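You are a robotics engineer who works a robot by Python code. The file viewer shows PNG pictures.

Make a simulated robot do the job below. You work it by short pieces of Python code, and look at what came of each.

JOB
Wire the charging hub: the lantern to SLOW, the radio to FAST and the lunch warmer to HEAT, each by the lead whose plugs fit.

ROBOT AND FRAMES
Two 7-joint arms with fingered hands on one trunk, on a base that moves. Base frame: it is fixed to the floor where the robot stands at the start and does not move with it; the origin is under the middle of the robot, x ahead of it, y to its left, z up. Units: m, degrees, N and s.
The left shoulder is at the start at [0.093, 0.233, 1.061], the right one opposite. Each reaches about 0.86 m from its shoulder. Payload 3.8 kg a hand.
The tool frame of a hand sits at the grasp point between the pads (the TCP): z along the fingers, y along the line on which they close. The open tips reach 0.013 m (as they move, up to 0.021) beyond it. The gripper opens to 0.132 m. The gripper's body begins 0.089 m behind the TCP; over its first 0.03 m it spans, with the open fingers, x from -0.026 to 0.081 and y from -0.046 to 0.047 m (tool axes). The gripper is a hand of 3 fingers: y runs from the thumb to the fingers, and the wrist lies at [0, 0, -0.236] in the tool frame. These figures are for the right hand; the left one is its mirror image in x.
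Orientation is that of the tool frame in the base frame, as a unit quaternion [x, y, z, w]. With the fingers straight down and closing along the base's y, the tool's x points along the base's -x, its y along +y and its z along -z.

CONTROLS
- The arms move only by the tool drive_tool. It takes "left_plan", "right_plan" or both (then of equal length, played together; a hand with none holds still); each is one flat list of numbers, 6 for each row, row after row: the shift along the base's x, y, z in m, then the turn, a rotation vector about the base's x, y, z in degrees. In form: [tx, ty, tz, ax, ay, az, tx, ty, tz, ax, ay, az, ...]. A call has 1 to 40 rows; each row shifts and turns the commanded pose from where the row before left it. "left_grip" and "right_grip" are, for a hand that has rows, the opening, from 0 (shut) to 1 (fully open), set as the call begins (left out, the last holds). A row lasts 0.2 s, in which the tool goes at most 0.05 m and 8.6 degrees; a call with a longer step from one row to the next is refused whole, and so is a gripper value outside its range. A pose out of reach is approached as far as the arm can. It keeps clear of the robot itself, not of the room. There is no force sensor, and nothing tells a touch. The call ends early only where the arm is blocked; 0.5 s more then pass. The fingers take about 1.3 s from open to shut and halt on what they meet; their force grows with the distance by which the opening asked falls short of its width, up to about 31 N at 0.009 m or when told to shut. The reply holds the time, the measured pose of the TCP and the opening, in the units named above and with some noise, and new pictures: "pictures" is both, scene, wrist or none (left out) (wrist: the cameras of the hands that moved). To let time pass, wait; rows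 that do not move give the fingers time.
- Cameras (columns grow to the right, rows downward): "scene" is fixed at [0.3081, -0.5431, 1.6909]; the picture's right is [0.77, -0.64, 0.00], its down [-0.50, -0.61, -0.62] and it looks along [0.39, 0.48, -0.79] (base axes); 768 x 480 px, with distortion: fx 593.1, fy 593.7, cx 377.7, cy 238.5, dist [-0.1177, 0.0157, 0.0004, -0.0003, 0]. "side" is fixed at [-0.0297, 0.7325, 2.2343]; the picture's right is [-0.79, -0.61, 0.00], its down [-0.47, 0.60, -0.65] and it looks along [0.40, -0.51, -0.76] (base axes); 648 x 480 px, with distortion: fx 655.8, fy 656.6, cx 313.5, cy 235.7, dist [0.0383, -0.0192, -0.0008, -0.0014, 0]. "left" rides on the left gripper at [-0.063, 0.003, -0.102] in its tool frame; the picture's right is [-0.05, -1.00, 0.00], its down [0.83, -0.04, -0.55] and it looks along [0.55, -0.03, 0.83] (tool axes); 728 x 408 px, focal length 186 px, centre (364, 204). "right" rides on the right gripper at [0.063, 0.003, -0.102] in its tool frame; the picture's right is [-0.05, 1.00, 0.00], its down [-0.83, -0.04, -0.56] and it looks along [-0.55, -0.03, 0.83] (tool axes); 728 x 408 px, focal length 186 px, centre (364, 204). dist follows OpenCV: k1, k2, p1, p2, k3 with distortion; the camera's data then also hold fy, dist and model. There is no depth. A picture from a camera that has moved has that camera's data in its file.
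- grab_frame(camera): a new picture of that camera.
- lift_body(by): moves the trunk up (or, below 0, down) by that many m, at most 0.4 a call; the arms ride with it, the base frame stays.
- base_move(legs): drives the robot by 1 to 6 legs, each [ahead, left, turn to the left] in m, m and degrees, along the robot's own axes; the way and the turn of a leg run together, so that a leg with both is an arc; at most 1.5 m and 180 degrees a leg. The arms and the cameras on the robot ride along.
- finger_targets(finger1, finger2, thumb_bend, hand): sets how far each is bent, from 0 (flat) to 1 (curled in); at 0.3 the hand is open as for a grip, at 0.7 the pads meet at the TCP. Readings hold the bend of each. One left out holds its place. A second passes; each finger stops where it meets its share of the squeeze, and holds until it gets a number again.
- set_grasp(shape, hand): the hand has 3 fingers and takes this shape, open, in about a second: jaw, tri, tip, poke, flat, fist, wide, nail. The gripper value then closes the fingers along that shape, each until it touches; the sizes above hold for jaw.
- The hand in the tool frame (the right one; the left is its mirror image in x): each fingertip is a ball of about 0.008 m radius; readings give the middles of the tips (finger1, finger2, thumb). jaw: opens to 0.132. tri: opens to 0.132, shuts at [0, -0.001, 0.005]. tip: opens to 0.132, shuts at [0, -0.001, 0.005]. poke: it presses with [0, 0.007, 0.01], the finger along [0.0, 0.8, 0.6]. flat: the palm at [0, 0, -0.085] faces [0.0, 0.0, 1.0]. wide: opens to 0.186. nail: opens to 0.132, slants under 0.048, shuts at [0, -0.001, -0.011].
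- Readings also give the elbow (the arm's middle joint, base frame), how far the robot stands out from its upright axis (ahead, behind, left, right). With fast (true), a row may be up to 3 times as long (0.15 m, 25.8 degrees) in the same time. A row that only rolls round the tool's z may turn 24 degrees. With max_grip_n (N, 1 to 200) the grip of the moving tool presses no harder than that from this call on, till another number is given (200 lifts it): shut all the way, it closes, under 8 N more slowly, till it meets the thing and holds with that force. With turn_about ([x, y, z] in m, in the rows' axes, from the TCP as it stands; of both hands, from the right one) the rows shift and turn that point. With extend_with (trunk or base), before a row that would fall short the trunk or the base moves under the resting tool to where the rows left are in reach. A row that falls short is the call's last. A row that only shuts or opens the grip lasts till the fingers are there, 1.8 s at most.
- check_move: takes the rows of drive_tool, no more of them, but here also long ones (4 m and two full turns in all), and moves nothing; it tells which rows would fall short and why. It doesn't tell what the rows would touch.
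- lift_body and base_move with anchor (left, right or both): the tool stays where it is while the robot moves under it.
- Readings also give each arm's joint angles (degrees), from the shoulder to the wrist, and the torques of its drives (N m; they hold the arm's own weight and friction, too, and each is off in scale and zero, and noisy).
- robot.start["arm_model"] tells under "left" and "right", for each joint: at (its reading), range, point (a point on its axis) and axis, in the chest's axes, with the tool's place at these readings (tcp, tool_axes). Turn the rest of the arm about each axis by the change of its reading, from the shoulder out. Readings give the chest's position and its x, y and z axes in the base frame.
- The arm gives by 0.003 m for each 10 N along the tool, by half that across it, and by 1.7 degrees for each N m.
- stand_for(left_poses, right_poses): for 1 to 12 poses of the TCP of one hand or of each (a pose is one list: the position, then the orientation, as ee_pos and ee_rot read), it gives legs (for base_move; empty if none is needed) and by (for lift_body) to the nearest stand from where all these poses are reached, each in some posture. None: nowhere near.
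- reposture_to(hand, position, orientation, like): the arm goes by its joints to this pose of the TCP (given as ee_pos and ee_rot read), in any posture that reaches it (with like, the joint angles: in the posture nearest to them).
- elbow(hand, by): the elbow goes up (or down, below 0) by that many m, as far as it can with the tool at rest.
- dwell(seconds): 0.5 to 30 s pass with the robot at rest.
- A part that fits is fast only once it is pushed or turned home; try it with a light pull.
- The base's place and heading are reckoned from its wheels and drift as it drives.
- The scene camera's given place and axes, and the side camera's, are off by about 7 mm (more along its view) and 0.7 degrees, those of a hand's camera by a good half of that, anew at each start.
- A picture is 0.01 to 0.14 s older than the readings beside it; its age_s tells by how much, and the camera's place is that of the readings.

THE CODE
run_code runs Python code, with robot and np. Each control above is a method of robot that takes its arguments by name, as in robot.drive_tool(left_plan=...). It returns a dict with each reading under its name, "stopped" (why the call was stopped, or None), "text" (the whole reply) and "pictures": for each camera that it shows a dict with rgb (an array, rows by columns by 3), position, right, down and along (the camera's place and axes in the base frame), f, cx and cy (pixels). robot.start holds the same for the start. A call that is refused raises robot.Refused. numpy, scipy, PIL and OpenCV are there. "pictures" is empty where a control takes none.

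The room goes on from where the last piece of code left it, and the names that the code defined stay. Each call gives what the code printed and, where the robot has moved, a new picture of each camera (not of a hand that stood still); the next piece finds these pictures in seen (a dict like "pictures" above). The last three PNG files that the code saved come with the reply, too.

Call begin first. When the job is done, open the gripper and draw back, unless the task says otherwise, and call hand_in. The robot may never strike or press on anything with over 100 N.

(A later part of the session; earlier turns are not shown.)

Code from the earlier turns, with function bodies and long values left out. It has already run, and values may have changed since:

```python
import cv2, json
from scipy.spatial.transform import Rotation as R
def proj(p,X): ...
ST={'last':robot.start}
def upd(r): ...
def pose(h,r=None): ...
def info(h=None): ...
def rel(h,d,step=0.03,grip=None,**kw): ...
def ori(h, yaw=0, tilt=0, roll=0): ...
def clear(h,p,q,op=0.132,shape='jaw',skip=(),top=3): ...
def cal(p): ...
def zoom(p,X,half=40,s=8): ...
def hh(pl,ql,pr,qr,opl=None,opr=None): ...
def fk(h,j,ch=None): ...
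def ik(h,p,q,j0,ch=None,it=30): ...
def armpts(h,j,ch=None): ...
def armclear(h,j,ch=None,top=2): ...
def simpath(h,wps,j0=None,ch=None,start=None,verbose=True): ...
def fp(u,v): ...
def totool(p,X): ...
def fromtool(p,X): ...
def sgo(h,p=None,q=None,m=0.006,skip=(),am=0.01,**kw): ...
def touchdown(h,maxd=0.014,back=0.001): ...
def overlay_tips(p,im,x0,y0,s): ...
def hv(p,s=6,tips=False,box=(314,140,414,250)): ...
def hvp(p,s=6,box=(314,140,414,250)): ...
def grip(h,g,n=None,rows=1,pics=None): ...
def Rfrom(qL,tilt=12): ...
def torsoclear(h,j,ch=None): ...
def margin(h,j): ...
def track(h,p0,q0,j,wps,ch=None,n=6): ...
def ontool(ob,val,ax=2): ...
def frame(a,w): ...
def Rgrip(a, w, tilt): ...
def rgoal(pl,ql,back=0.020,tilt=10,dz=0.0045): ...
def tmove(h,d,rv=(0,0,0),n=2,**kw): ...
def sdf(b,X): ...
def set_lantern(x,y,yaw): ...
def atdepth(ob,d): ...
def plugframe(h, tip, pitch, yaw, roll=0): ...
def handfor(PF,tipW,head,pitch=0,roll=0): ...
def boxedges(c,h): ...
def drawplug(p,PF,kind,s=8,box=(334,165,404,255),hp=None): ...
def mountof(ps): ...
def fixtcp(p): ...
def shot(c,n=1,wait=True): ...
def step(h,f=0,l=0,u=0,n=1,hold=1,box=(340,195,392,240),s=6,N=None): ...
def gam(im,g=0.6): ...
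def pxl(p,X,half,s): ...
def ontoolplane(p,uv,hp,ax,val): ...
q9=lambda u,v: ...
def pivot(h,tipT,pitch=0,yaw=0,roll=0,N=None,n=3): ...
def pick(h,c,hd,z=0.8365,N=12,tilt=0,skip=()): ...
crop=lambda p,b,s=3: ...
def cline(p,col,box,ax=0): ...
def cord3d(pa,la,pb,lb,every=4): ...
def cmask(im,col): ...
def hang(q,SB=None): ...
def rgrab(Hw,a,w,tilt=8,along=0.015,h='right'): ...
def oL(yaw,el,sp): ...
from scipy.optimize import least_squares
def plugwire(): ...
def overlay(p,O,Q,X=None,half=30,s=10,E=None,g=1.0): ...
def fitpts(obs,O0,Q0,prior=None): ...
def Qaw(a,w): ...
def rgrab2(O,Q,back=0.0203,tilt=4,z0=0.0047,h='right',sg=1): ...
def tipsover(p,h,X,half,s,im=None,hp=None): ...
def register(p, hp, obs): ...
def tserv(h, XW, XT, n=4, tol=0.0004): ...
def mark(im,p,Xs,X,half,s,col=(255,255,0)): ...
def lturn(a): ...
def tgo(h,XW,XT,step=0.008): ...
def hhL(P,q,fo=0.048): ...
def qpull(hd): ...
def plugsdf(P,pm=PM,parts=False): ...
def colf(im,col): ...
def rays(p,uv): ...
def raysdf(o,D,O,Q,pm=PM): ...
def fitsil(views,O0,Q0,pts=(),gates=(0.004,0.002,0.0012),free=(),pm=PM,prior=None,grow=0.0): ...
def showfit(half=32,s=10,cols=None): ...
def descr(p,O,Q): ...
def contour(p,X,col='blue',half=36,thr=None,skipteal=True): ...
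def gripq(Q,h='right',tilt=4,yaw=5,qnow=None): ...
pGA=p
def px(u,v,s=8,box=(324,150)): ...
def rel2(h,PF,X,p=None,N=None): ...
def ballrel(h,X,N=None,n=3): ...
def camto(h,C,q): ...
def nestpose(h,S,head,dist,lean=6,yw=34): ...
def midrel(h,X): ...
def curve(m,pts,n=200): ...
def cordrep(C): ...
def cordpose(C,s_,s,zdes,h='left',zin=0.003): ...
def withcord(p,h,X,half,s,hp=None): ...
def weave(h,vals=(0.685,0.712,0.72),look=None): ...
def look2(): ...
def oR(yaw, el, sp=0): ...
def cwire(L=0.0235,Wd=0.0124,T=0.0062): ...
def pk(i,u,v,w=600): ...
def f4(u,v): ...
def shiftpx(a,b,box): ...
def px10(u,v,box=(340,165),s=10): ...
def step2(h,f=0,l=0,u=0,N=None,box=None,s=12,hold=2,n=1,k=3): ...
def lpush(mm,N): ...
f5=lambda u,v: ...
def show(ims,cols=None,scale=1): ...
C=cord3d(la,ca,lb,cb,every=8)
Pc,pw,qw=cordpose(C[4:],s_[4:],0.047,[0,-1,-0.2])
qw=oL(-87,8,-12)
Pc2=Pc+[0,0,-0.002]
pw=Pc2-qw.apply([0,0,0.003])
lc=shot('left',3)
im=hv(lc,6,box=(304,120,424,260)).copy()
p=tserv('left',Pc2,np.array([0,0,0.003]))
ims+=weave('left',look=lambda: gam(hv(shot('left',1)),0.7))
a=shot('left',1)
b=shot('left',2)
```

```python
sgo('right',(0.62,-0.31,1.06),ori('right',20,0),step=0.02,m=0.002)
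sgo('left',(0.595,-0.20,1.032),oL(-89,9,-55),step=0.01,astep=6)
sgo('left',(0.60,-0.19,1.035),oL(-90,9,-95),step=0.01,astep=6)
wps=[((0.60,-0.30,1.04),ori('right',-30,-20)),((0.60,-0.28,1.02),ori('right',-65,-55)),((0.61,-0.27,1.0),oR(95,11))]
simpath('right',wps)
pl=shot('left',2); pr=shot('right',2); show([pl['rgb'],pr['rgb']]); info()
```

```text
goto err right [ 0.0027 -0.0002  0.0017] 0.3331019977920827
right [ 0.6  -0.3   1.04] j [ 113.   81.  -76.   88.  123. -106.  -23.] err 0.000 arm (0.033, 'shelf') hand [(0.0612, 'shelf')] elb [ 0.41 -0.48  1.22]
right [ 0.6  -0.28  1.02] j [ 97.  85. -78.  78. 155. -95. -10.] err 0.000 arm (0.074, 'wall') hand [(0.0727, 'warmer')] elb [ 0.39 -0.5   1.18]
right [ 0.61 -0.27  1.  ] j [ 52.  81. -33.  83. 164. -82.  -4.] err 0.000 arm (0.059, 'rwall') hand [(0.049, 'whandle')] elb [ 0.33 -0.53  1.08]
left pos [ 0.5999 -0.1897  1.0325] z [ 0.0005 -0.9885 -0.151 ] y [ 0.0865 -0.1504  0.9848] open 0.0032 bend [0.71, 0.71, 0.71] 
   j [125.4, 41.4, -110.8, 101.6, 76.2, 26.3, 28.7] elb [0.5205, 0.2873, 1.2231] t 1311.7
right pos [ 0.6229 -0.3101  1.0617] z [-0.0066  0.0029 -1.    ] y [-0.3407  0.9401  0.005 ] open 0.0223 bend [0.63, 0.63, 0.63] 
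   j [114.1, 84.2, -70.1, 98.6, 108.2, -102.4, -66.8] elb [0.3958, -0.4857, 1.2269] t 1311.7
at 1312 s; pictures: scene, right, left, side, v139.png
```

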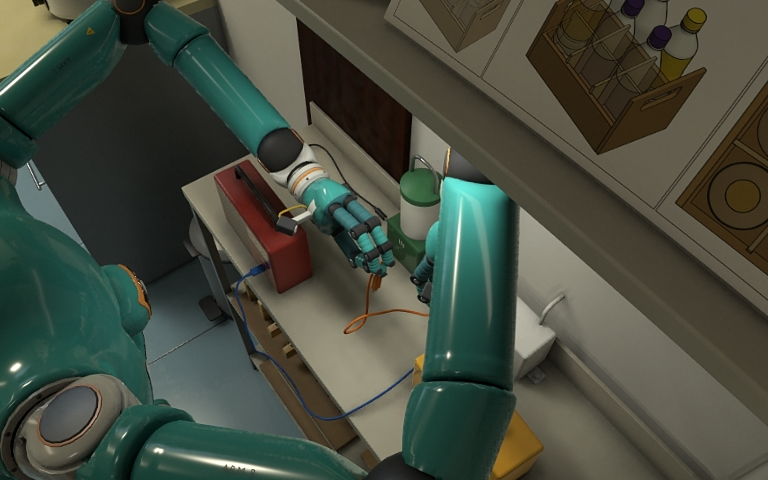

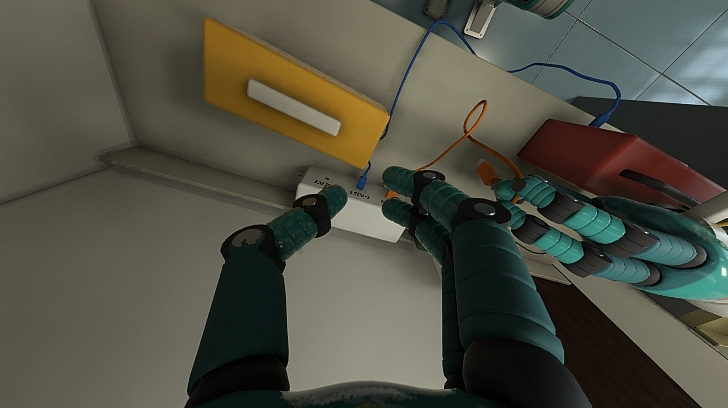

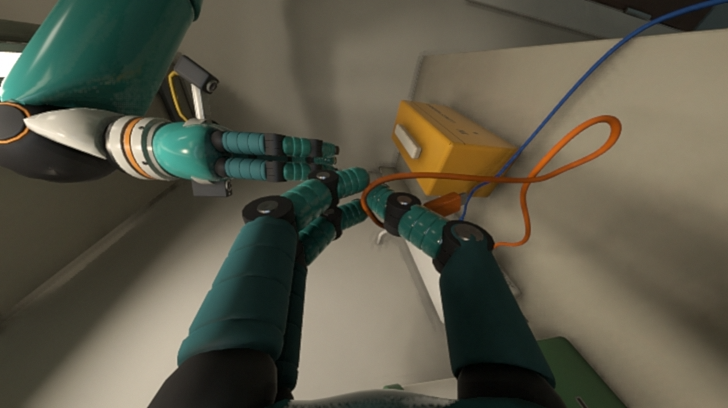

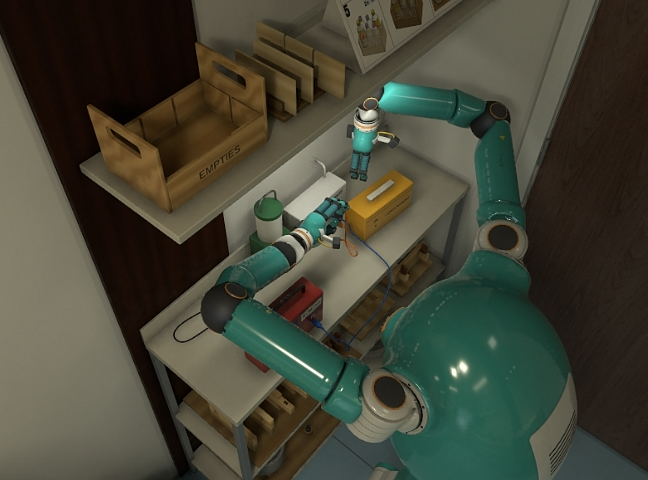

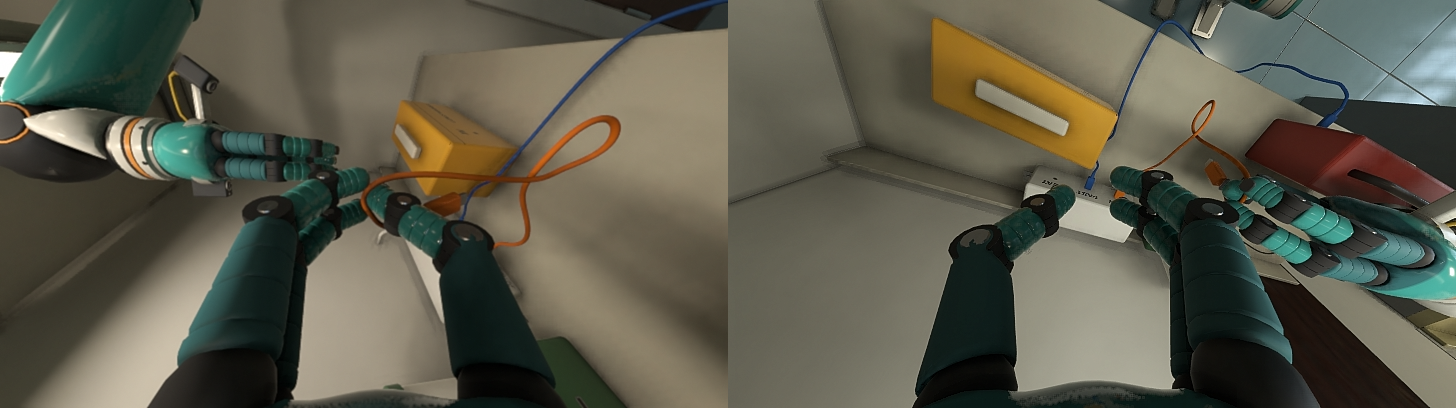

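```python
for p_,q_ in wps: sgo('right',p_,q_,step=0.02,astep=7)
pr=shot('right',3); pl=shot('left',2)
Xp=np.array([0.60,-0.195,0.985])
show([gam(zoom(pr,Xp,60,7)[0],0.7),gam(zoom(pl,Xp,60,7)[0],0.7)]); info()
```

```text
left pos [ 0.5996 -0.1899  1.0332] z [-0.0008 -0.9885 -0.151 ] y [ 0.085  -0.1505  0.985 ] open 0.0032 bend [0.71, 0.71, 0.71] 
   j [123.1, 40.0, -111.6, 100.0, 75.7, 27.6, 28.7] elb [0.5144, 0.2827, 1.2284] t 1318.2
right pos [ 0.6102 -0.2709  1.    ] z [-0.0862  0.9781 -0.1897] y [0.996  0.0889 0.0056] open 0.0223 bend [0.63, 0.63, 0.63] 
   j [51.8, 80.6, -36.3, 81.3, 164.0, -82.2, -6.0] elb [0.3326, -0.5334, 1.0835] t 1318.2
at 1318 s; pictures: scene, right, side, v140.png
```

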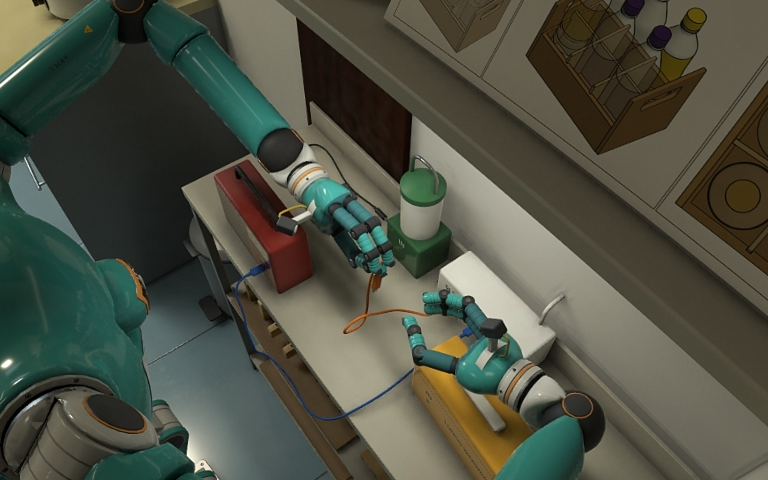

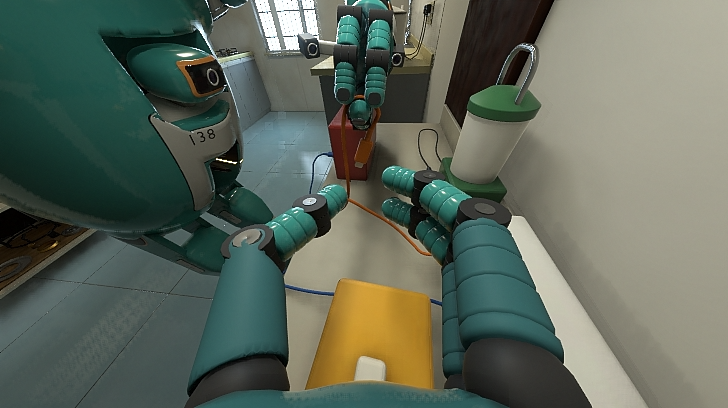

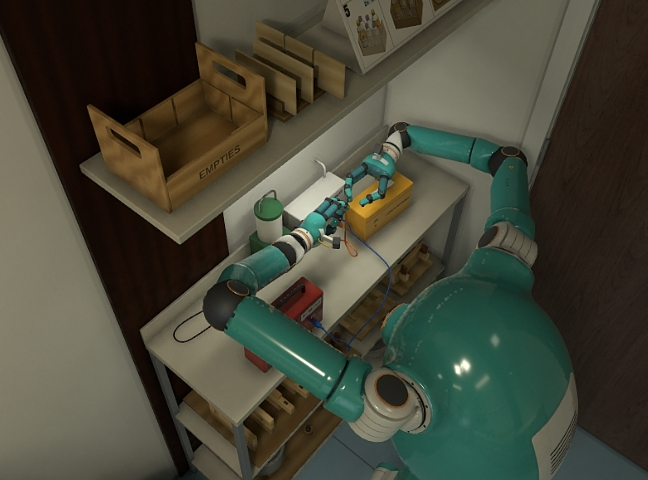

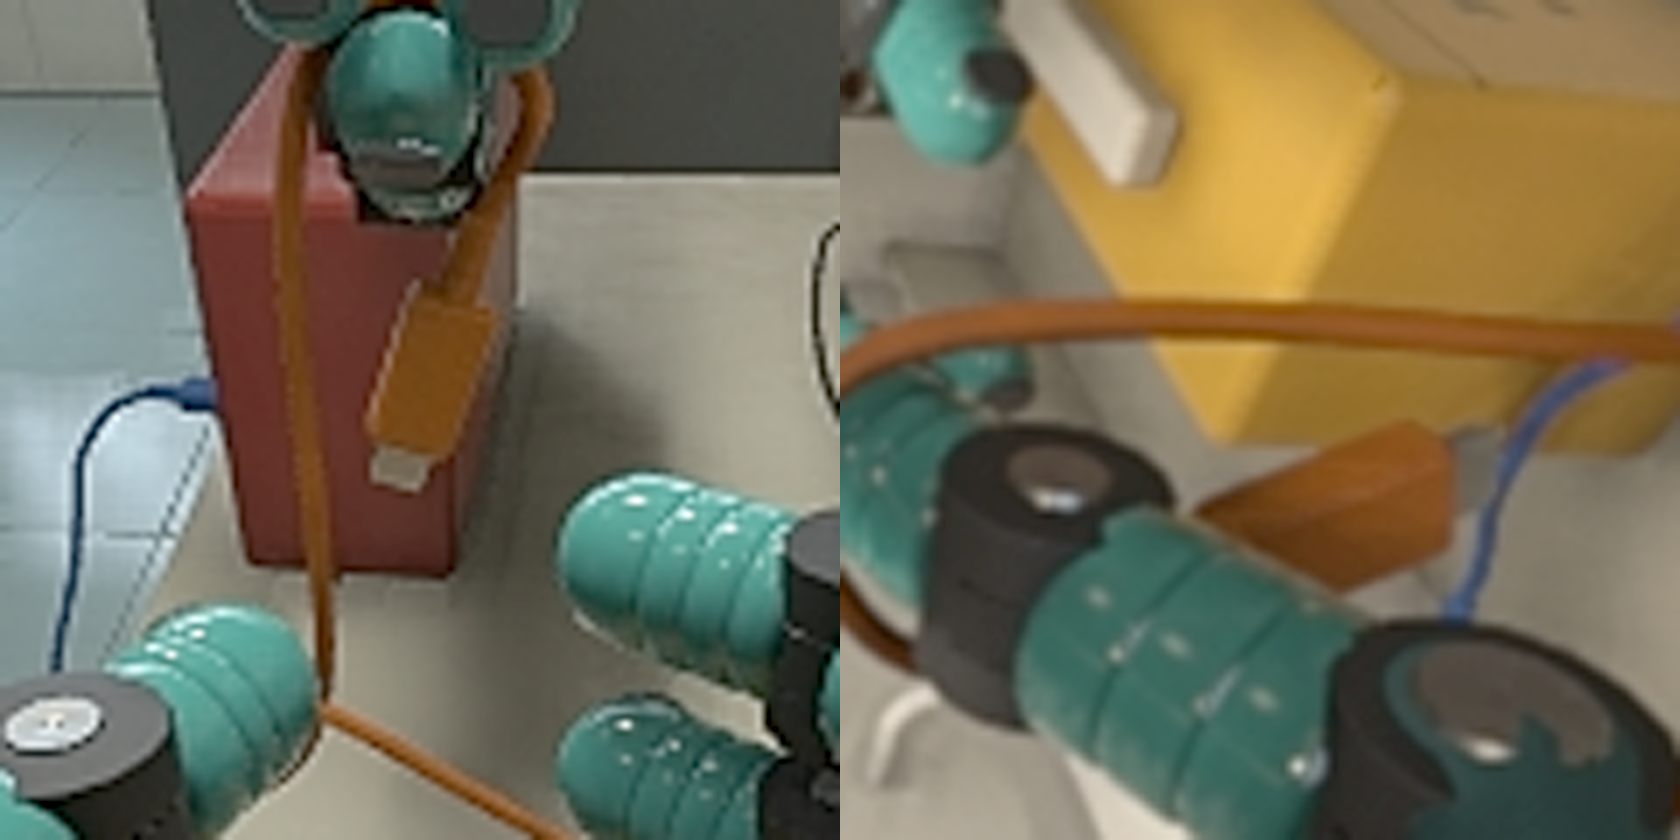

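```python
sgo('left',(0.615,-0.19,1.04),oL(-90,9,-55),step=0.008,astep=5)
upd(robot.dwell(seconds=0.8))
pr=shot('right',3); pl=shot('left',2)
Xp=np.array([0.62,-0.195,0.995])
show([gam(zoom(pr,Xp,60,7)[0],0.7),gam(zoom(pl,Xp,60,7)[0],0.7)]); info()
```

```text
left pos [ 0.6155 -0.1889  1.0413] z [ 0.0042 -0.9881 -0.1539] y [-0.5732 -0.1285  0.8093] open 0.0032 bend [0.71, 0.71, 0.71] 
   j [120.7, 41.2, -107.1, 97.4, 65.4, 24.7, -1.8] elb [0.5163, 0.2927, 1.2171] t 1322.0
right pos [ 0.6101 -0.2709  1.    ] z [-0.0862  0.9781 -0.1897] y [0.996  0.0889 0.0056] open 0.0223 bend [0.63, 0.63, 0.63] 
   j [51.9, 80.8, -36.1, 81.5, 164.2, -82.1, -5.9] elb [0.3325, -0.5318, 1.0835] t 1322.0
at 1322 s; pictures: scene, left, side, v141.png
```

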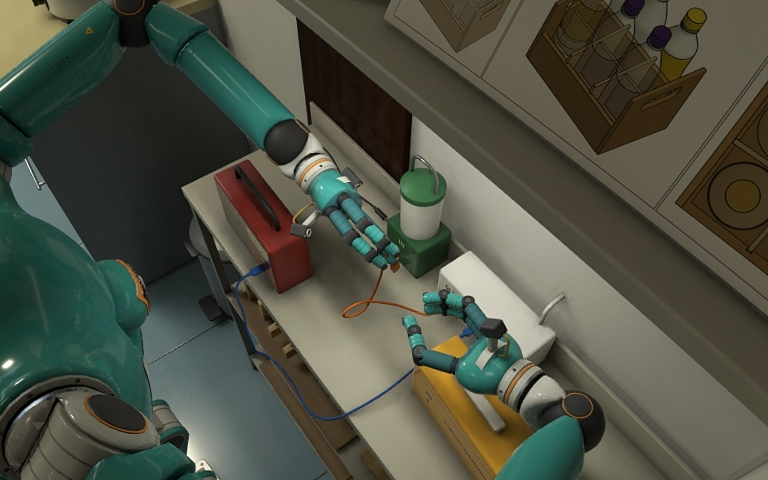

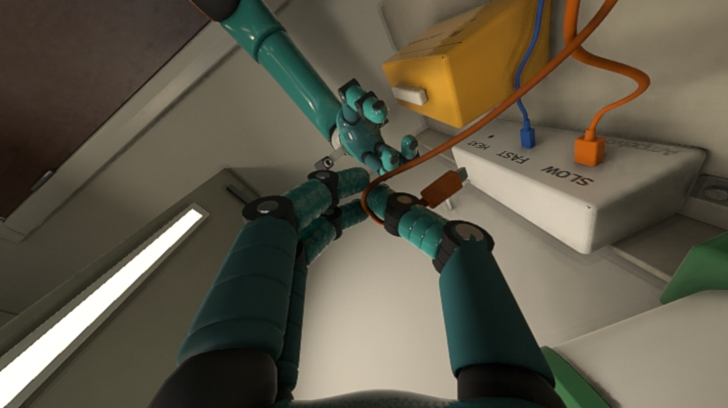

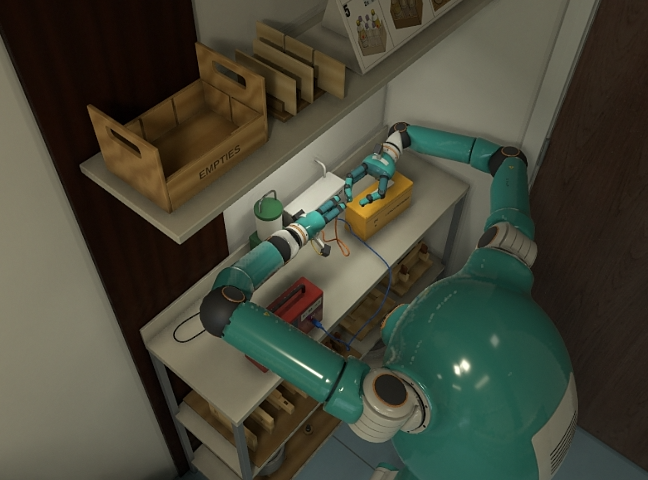

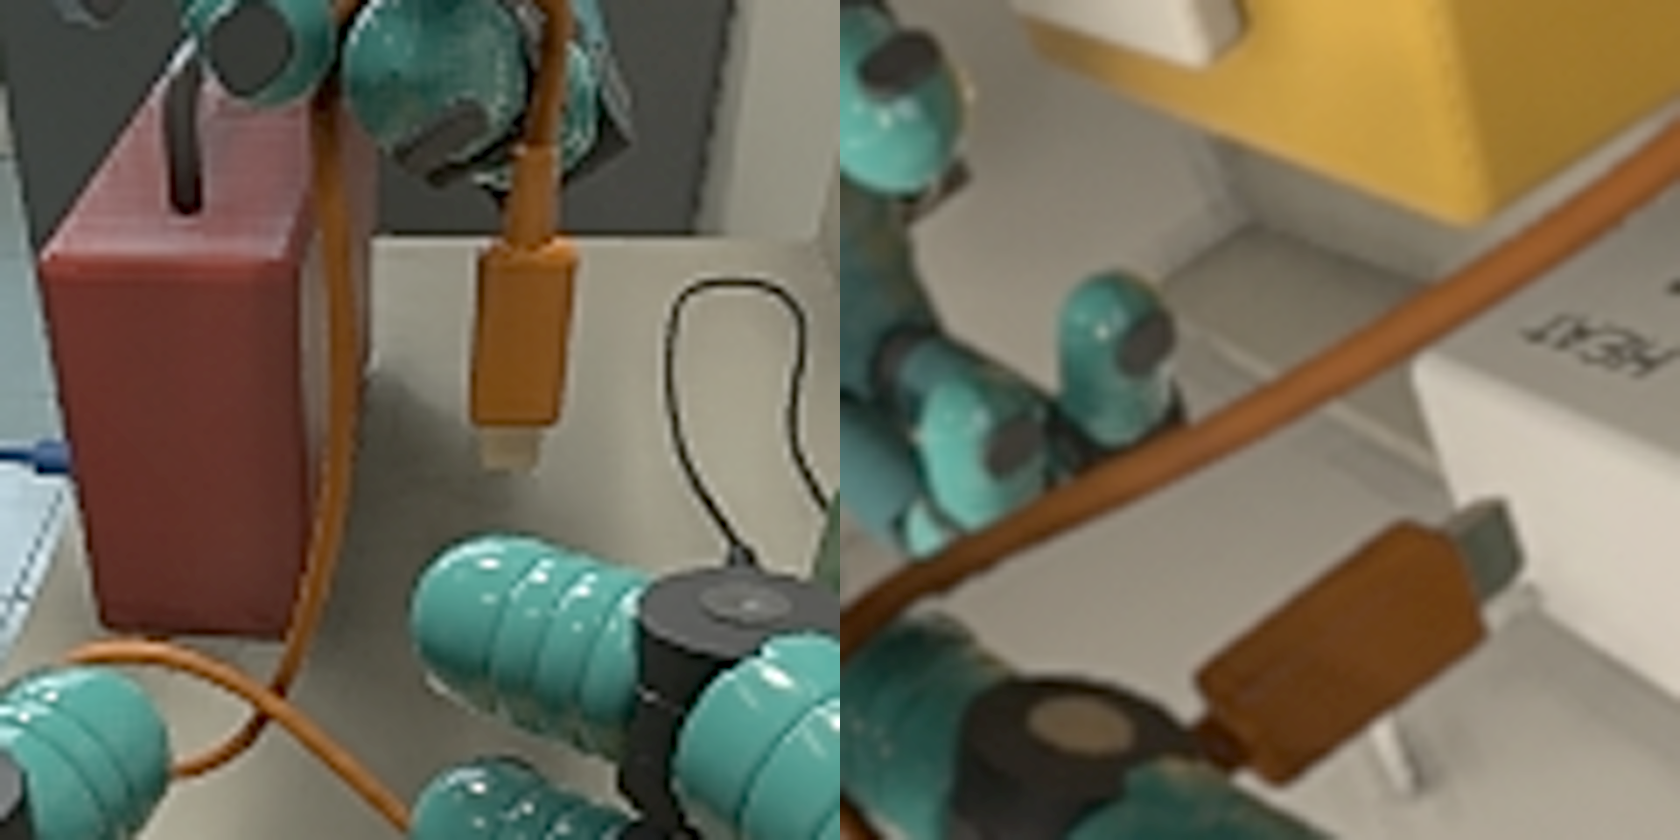

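```python
obs=[]
for p_,q_ in [((0.60,-0.245,0.99),oR(75,11)),((0.635,-0.245,0.99),oR(104,11)),((0.625,-0.24,0.975),oR(90,8))]:
    sgo('right',p_,q_,step=0.015); obs.append(shot('right',3))
ims=[];m=[]
for o in obs:
    im,mm=zoom(o,(0.63,-0.2,1.0),30,10); ims.append(gam(im,0.8)); m.append(mm)
show(ims); info('right')
```

```text
right pos [ 0.6247 -0.2406  0.9747] z [-0.0065  0.9892 -0.1466] y [1.     0.0075 0.0065] open 0.0223 bend [0.63, 0.63, 0.63] 
   j [40.6, 63.1, -8.2, 85.0, 143.0, -80.8, 9.6] elb [0.3288, -0.5047, 0.977] t 1327.2
at 1327 s; pictures: scene, right, side, v142.png
```

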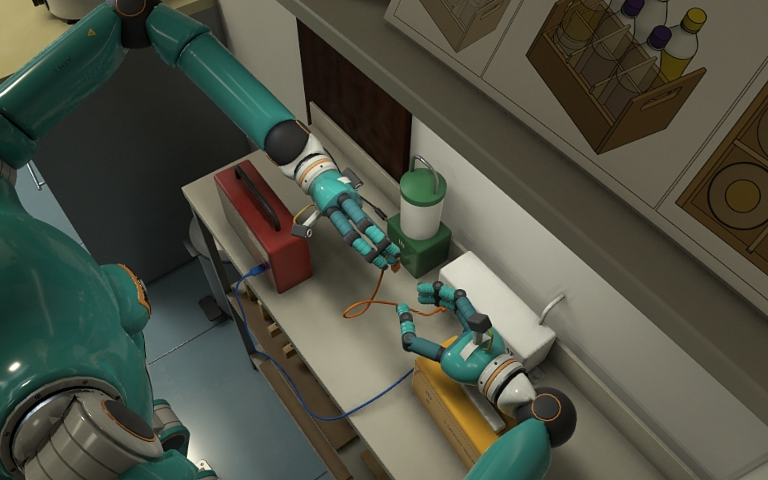

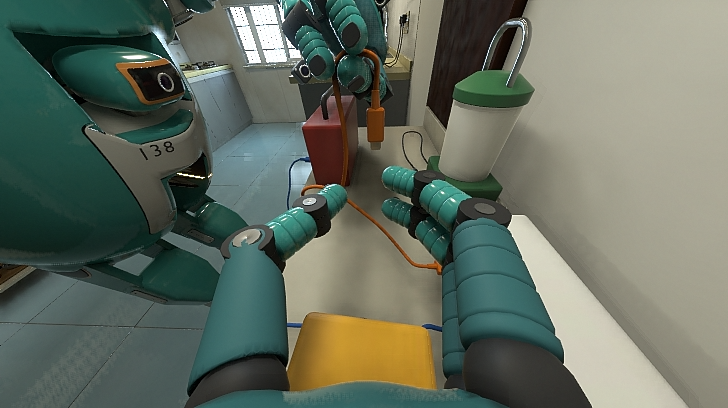

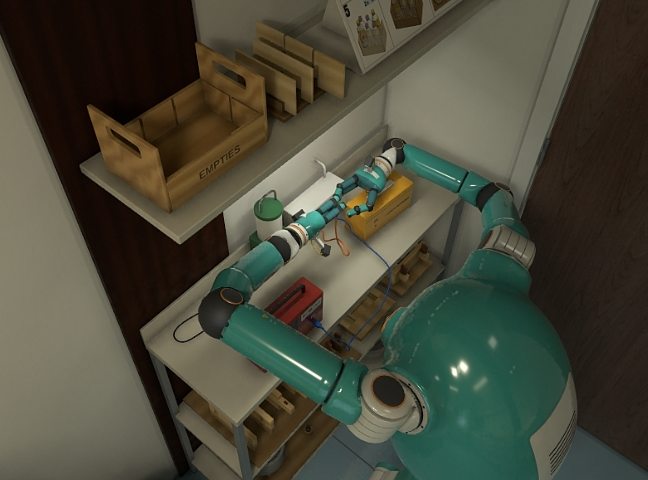

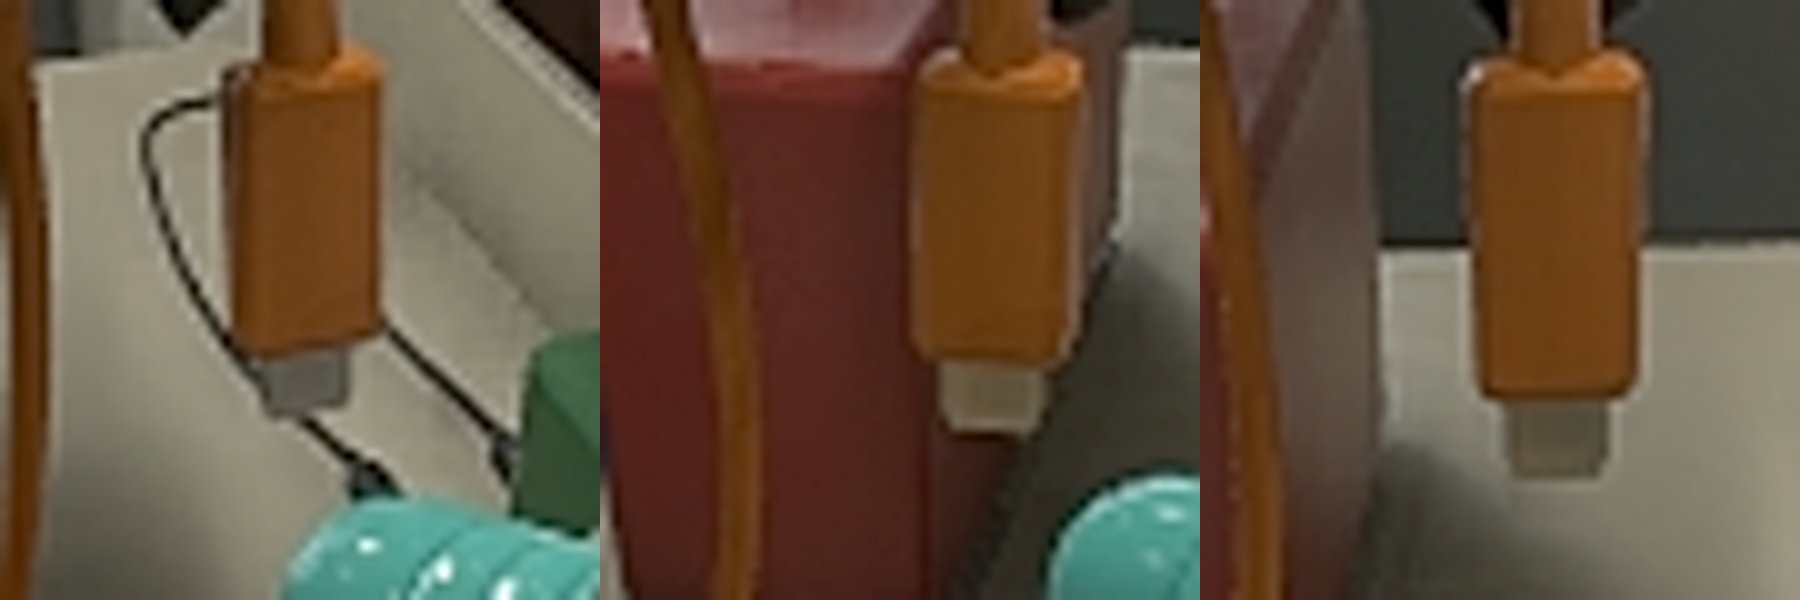

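```python
def fitplug(items,x0,q0,L=0.0225,Wd=0.0120,T=0.0064,ML=0.007,MW=0.0075,MT_=0.0025):
    # plug frame: origin = middle of rear face, x toward tip, y = viewer's right, z = toward the viewer (near face)
    P=np.array([[0,-Wd/2,T/2],[0,Wd/2,T/2],[L,-Wd/2,T/2],[L,Wd/2,T/2],[L+ML,-MW/2,MT_/2],[L+ML,MW/2,MT_/2]])
    def res(x):
        q=R.from_rotvec(x[3:6])*q0; out=[]
        for i,(p,uvs) in enumerate(items):
            out.append((proj(p,x[:3]+q.apply(P))-np.array(uvs)).ravel())
        return np.concatenate(out)
    s=least_squares(res,np.r_[x0,0,0,0],x_scale=[.001]*3+[.02]*3); q=R.from_rotvec(s.x[3:6])*q0
    print('rear',s.x[:3].round(4),'axis',q.apply([1,0,0]).round(3),'near normal',q.apply([0,0,1]).round(3),'rms',s.fun.std().round(2)); return s.x[:3],q
pts=[[(243,100),(381,88),(250,360),(378,335),(268,415),(349,403)],
     [(917,100),(1066,103),(917,357),(1062,364),(945,430),(1040,433)],
     [(1475,95),(1642,95),(1482,400),(1638,397),(1513,478),(1603,477)]]
items=[(pk(i,*pp[0])[0],[pk(i,*u)[1] for u in pp]) for i,pp in enumerate(pts)]
q0=R.from_matrix(np.array([[0,0,-1],[1,0,0],[0,-1,0]]).T); print(np.linalg.det(q0.as_matrix()))
Pr,Qp=fitplug(items,[0.63,-0.2,1.01],q0)
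for k in (0,1,2): fitplug([items[i] for i in range(3) if i!=k],Pr,Qp)
print(Qp.apply([1,0,0]), np.degrees(np.arctan2(*(-Qp.apply([0,0,1]))[[1,0]])))
```

```text
1.0
rear [ 0.634  -0.1854  1.0115] axis [ 0.008 -0.026 -1.   ] near normal [-0.029 -0.999  0.026] rms 0.79
rear [ 0.6337 -0.1827  1.01  ] axis [-0.002 -0.05  -0.999] near normal [ 0.011 -0.999  0.05 ] rms 0.53
rear [ 0.6342 -0.185   1.0112] axis [ 0.013 -0.029 -0.999] near normal [-0.085 -0.996  0.028] rms 0.86
rear [ 0.6339 -0.1863  1.0124] axis [ 0.013 -0.019 -1.   ] near normal [-0.017 -1.     0.019] rms 0.54
[ 0.0076 -0.0259 -0.9996] 88.36599290633426
at 1327 s; pictures: none, as the robot has not moved
```

```python
NE=Pr+Qp.apply([0,0,0.0032]); XT=np.array([0.0051,0.0005,0.001])
qg=oR(88,11); pg=NE-qg.apply(XT); print(pg, hh(*pose('left'),pg,qg,opl=0.003,opr=0.022), clear('right',pg,qg,0.022))
simpath('right',[(pg-qg.apply([0,0,0.02]),qg),(pg,qg)])
sgo('right',pg-qg.apply([0,0,0.03])+[0,0,-0.004],qg,step=0.01,m=0.002)
p=tserv('right',NE,XT+[0,0,0.018],n=2)
im=hv(p,8,box=(324,140,404,240)).copy()
def drawbox(im,p,Pr,Qp,box,s,L=0.0225,Wd=0.0126,T=0.0064):
    for c_,h_,col in [([L/2,0,0],[L/2,Wd/2,T/2],(255,255,0)),([L+0.0035,0,0],[0.0035,0.0041,0.00125],(0,255,255))]:
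        for a,b in boxedges(np.array(c_),np.array(h_)):
            uv=proj(cal(p),Pr+Qp.apply([a,b])); uv=((uv-box[:2]+.5)*s-.5).round().astype(int); cv2.line(im,tuple(map(int,uv[0])),tuple(map(int,uv[1])),col,1)
    return im
show([gam(hv(p,8,box=(324,140,404,240)),0.8),drawbox(im,p,Pr,Qp,(324,140,404,240),8),gam(hv(pGA,8,box=(324,140,404,240)),0.8)]); pN=p
```

```text
[ 0.6333 -0.1905  1.0067] 0.0072832256501679845 [(0.0552, 'whandle'), (0.0692, 'warmer'), (0.093, 'ltop')]
right [ 0.6326 -0.2102  1.0105] j [ 44.  66.  -9.  92. 141. -73.  18.] err 0.000 arm (0.029, 'warmer') hand [(0.0591, 'whandle')] elb [ 0.34 -0.51  1.  ]
right [ 0.6333 -0.1905  1.0067] j [ 45.  64. -11.  94. 140. -70.  19.] err 0.000 arm (0.053, 'whandle') hand [(0.0552, 'whandle')] elb [ 0.34 -0.5   0.99]
at [0.0039 0.0002 0.019 ]
at 1331 s; pictures: scene, right, side, v143.png
```

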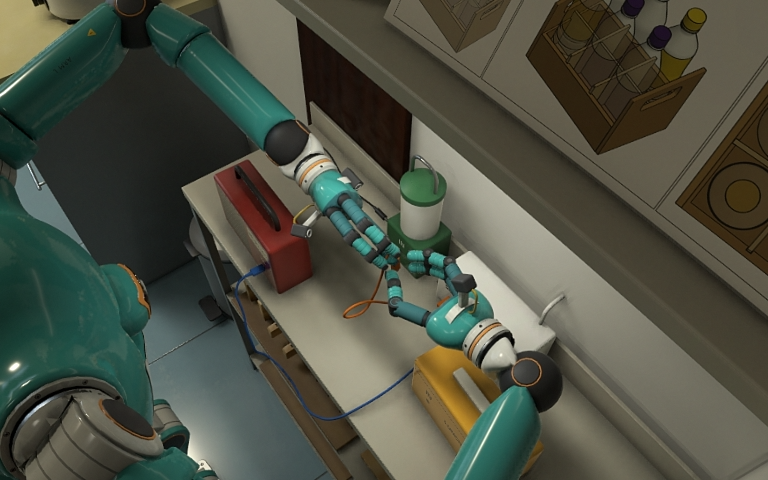

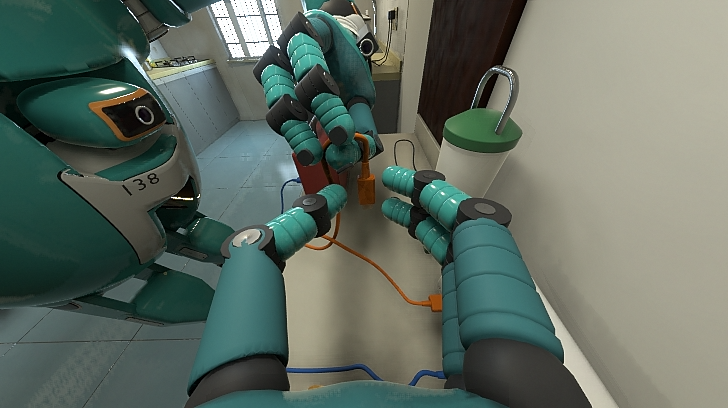

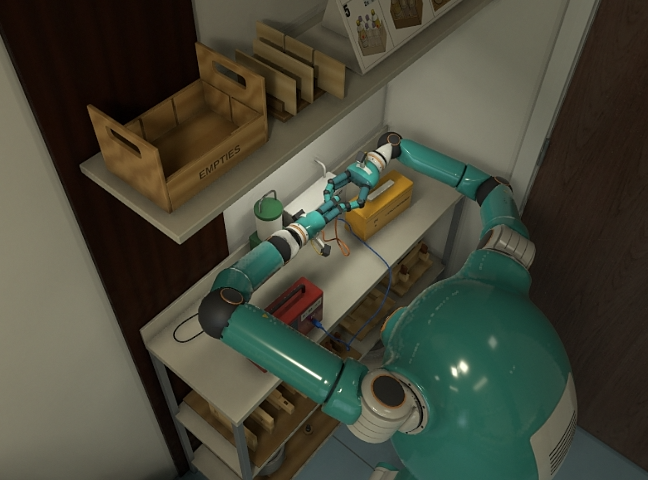

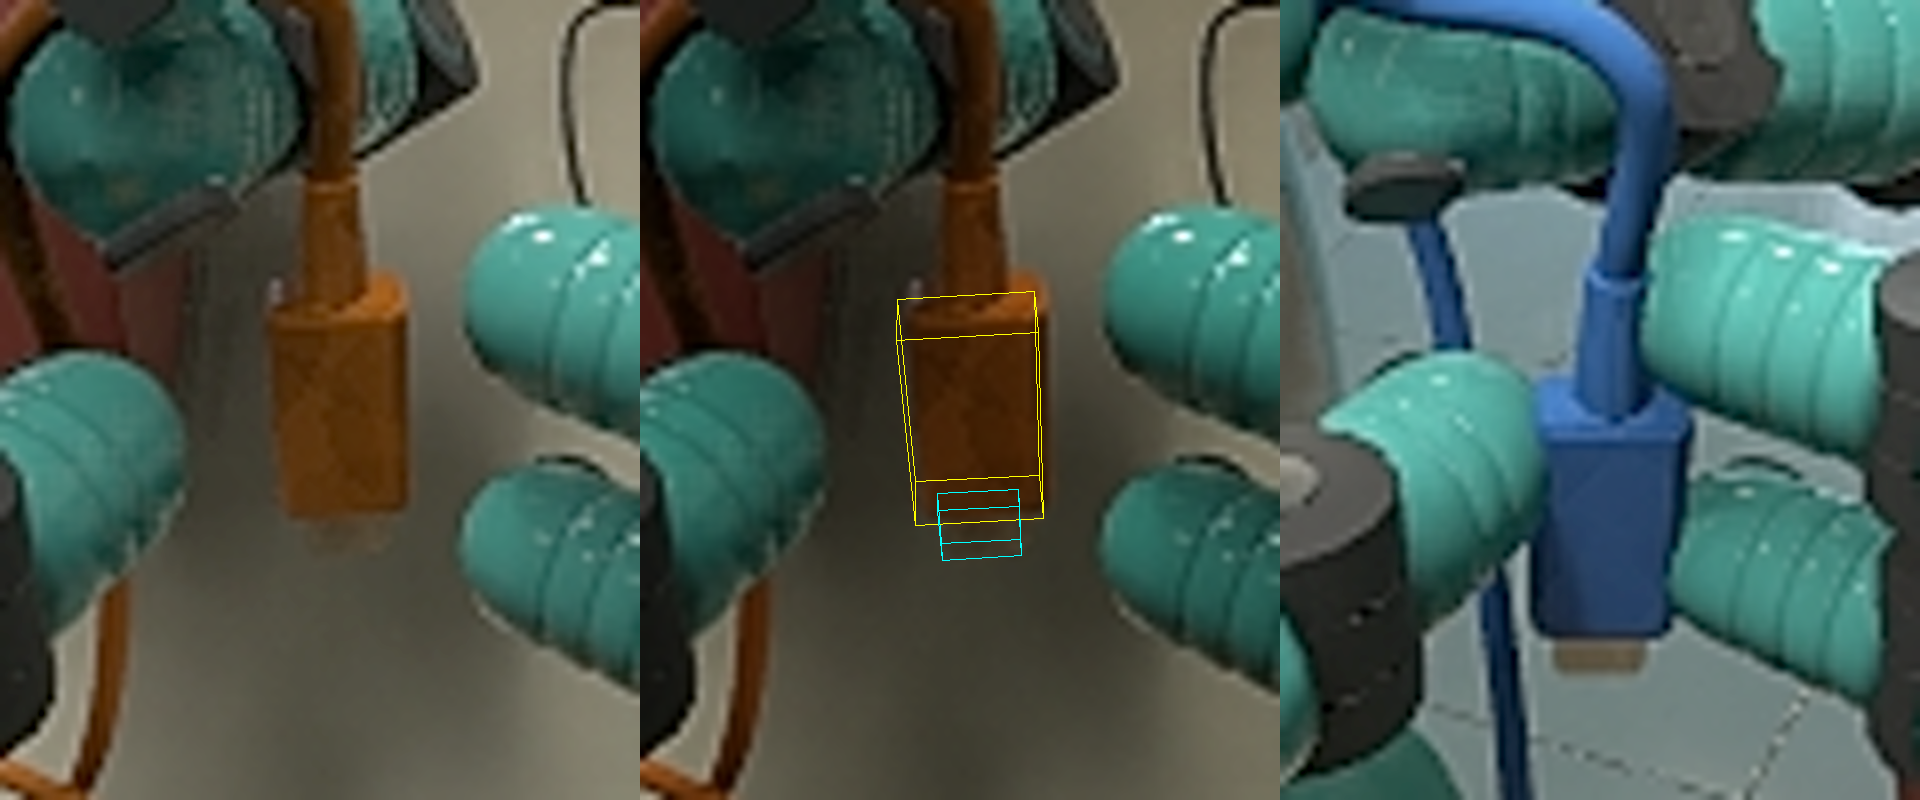

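```python
def bx(u,v,box=(324,140),s=8): return (box[0]+(u+.5)/s-.5, box[1]+(v+.5)/s-.5)
itN=(cal(pN),[bx(*u) for u in [(270,322),(408,316),(283,519),(406,513),(308,553),(388,549)]])
rel('right',(0.012,-0.004,-0.022),step=0.012); pM=shot('right',3)
im,mm=zoom(pM,(0.634,-0.185,0.999),30,12); show(gam(im,0.8))
```

```text
at 1333 s; pictures: scene, right, side, v144.png
```

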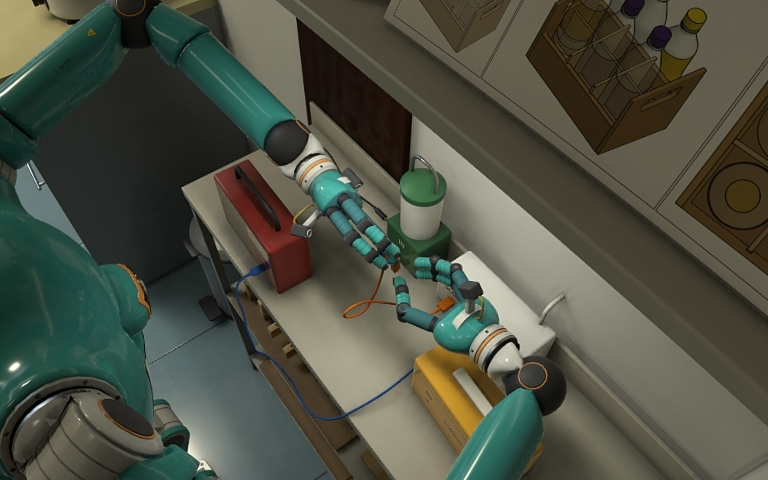

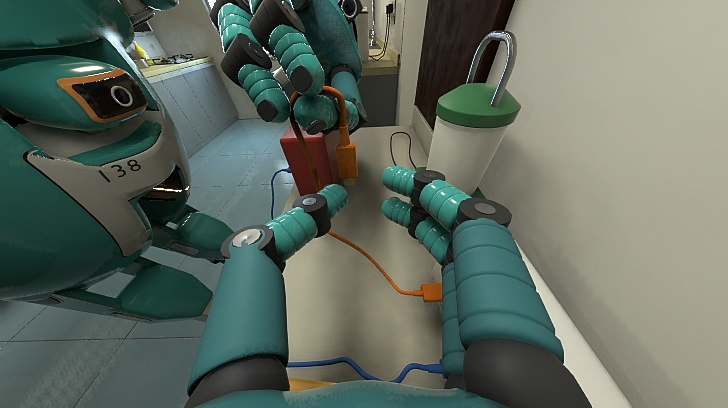

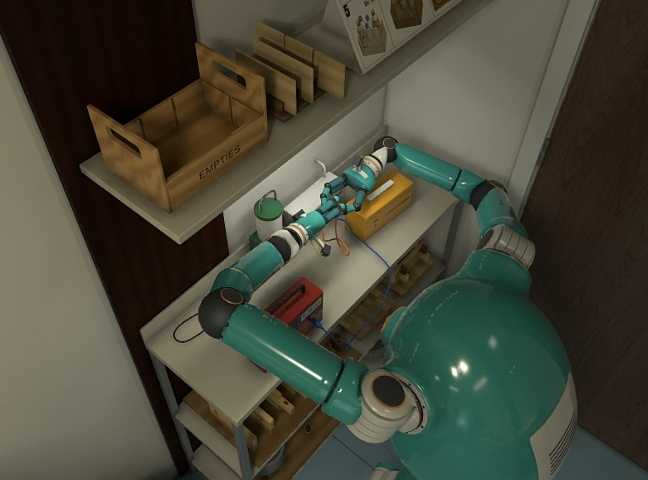

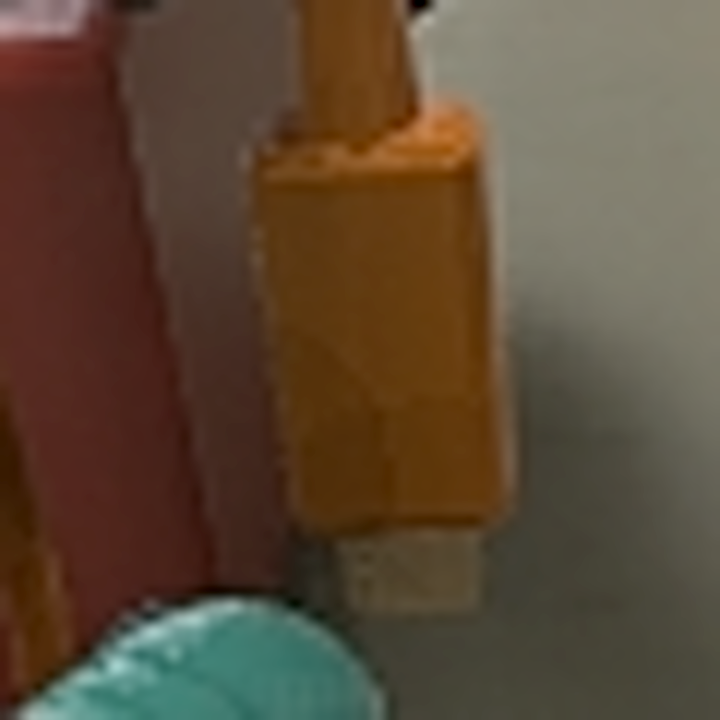

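```python
itM=(mm(0,0)[0],[mm(*u)[1] for u in [(254,180),(476,170),(298,533),(498,524),(350,612),(476,607)]])
Pr2,Qp2=fitplug([itN,itM],Pr,Qp); fitplug([itN,itM,items[2]],Pr,Qp); Pr3,Qp3=fitplug([itN,itM]+items,Pr,Qp)
for it in (itN,itM): print(np.linalg.norm(np.array(it[1][0])-it[1][1]))
NE=(Pr2+Qp2.apply([0,0,0.0032]))
print(NE, Pr3+Qp3.apply([0,0,0.0032]))
# same measure on the reference picture: width of the near edge
print('ref near-edge width px', (1692-1535)/8, 'ref y', bx(0,432)[1], 'pred at XT', proj(cal(pGA),fromtool(pGA,[XT+[0,-0.006,0],XT+[0,0.006,0]])))
```

```text
rear [ 0.6352 -0.1867  1.0142] axis [-0.015 -0.031 -0.999] near normal [-0.026 -0.999  0.031] rms 0.38
rear [ 0.6347 -0.1792  1.0089] axis [-0.01  -0.111 -0.994] near normal [-0.031 -0.993  0.112] rms 0.81
rear [ 0.6346 -0.1828  1.0108] axis [-0.003 -0.067 -0.998] near normal [-0.027 -0.997  0.067] rms 0.93
17.266296649832007
18.518759257694462
[ 0.6351 -0.1899  1.0143] [ 0.6345 -0.1859  1.0111]
ref near-edge width px 19.625 ref y 193.5625 pred at XT [[355.4228 193.4783]
 [374.6459 192.6824]]
at 1333 s; pictures: none, as the robot has not moved
```

```python
NE=np.array([0.635,-0.189,1.0135])
tgo('right',NE,XT+[0,0,0.012])
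p=tserv('right',NE,XT,n=3)
B=(324,150,404,240)
show([gam(hv(p,10,box=B),0.8),gam(hv(pGA,10,box=B),0.8)]); pK=p
pl=shot('left',2); show(gam(tipsover(pl,'right',NE,60,7),0.7))
```

```text
at [0.0059 0.0006 0.0011]
at 1339 s; pictures: scene, right, side, v145.png, v146.png
```

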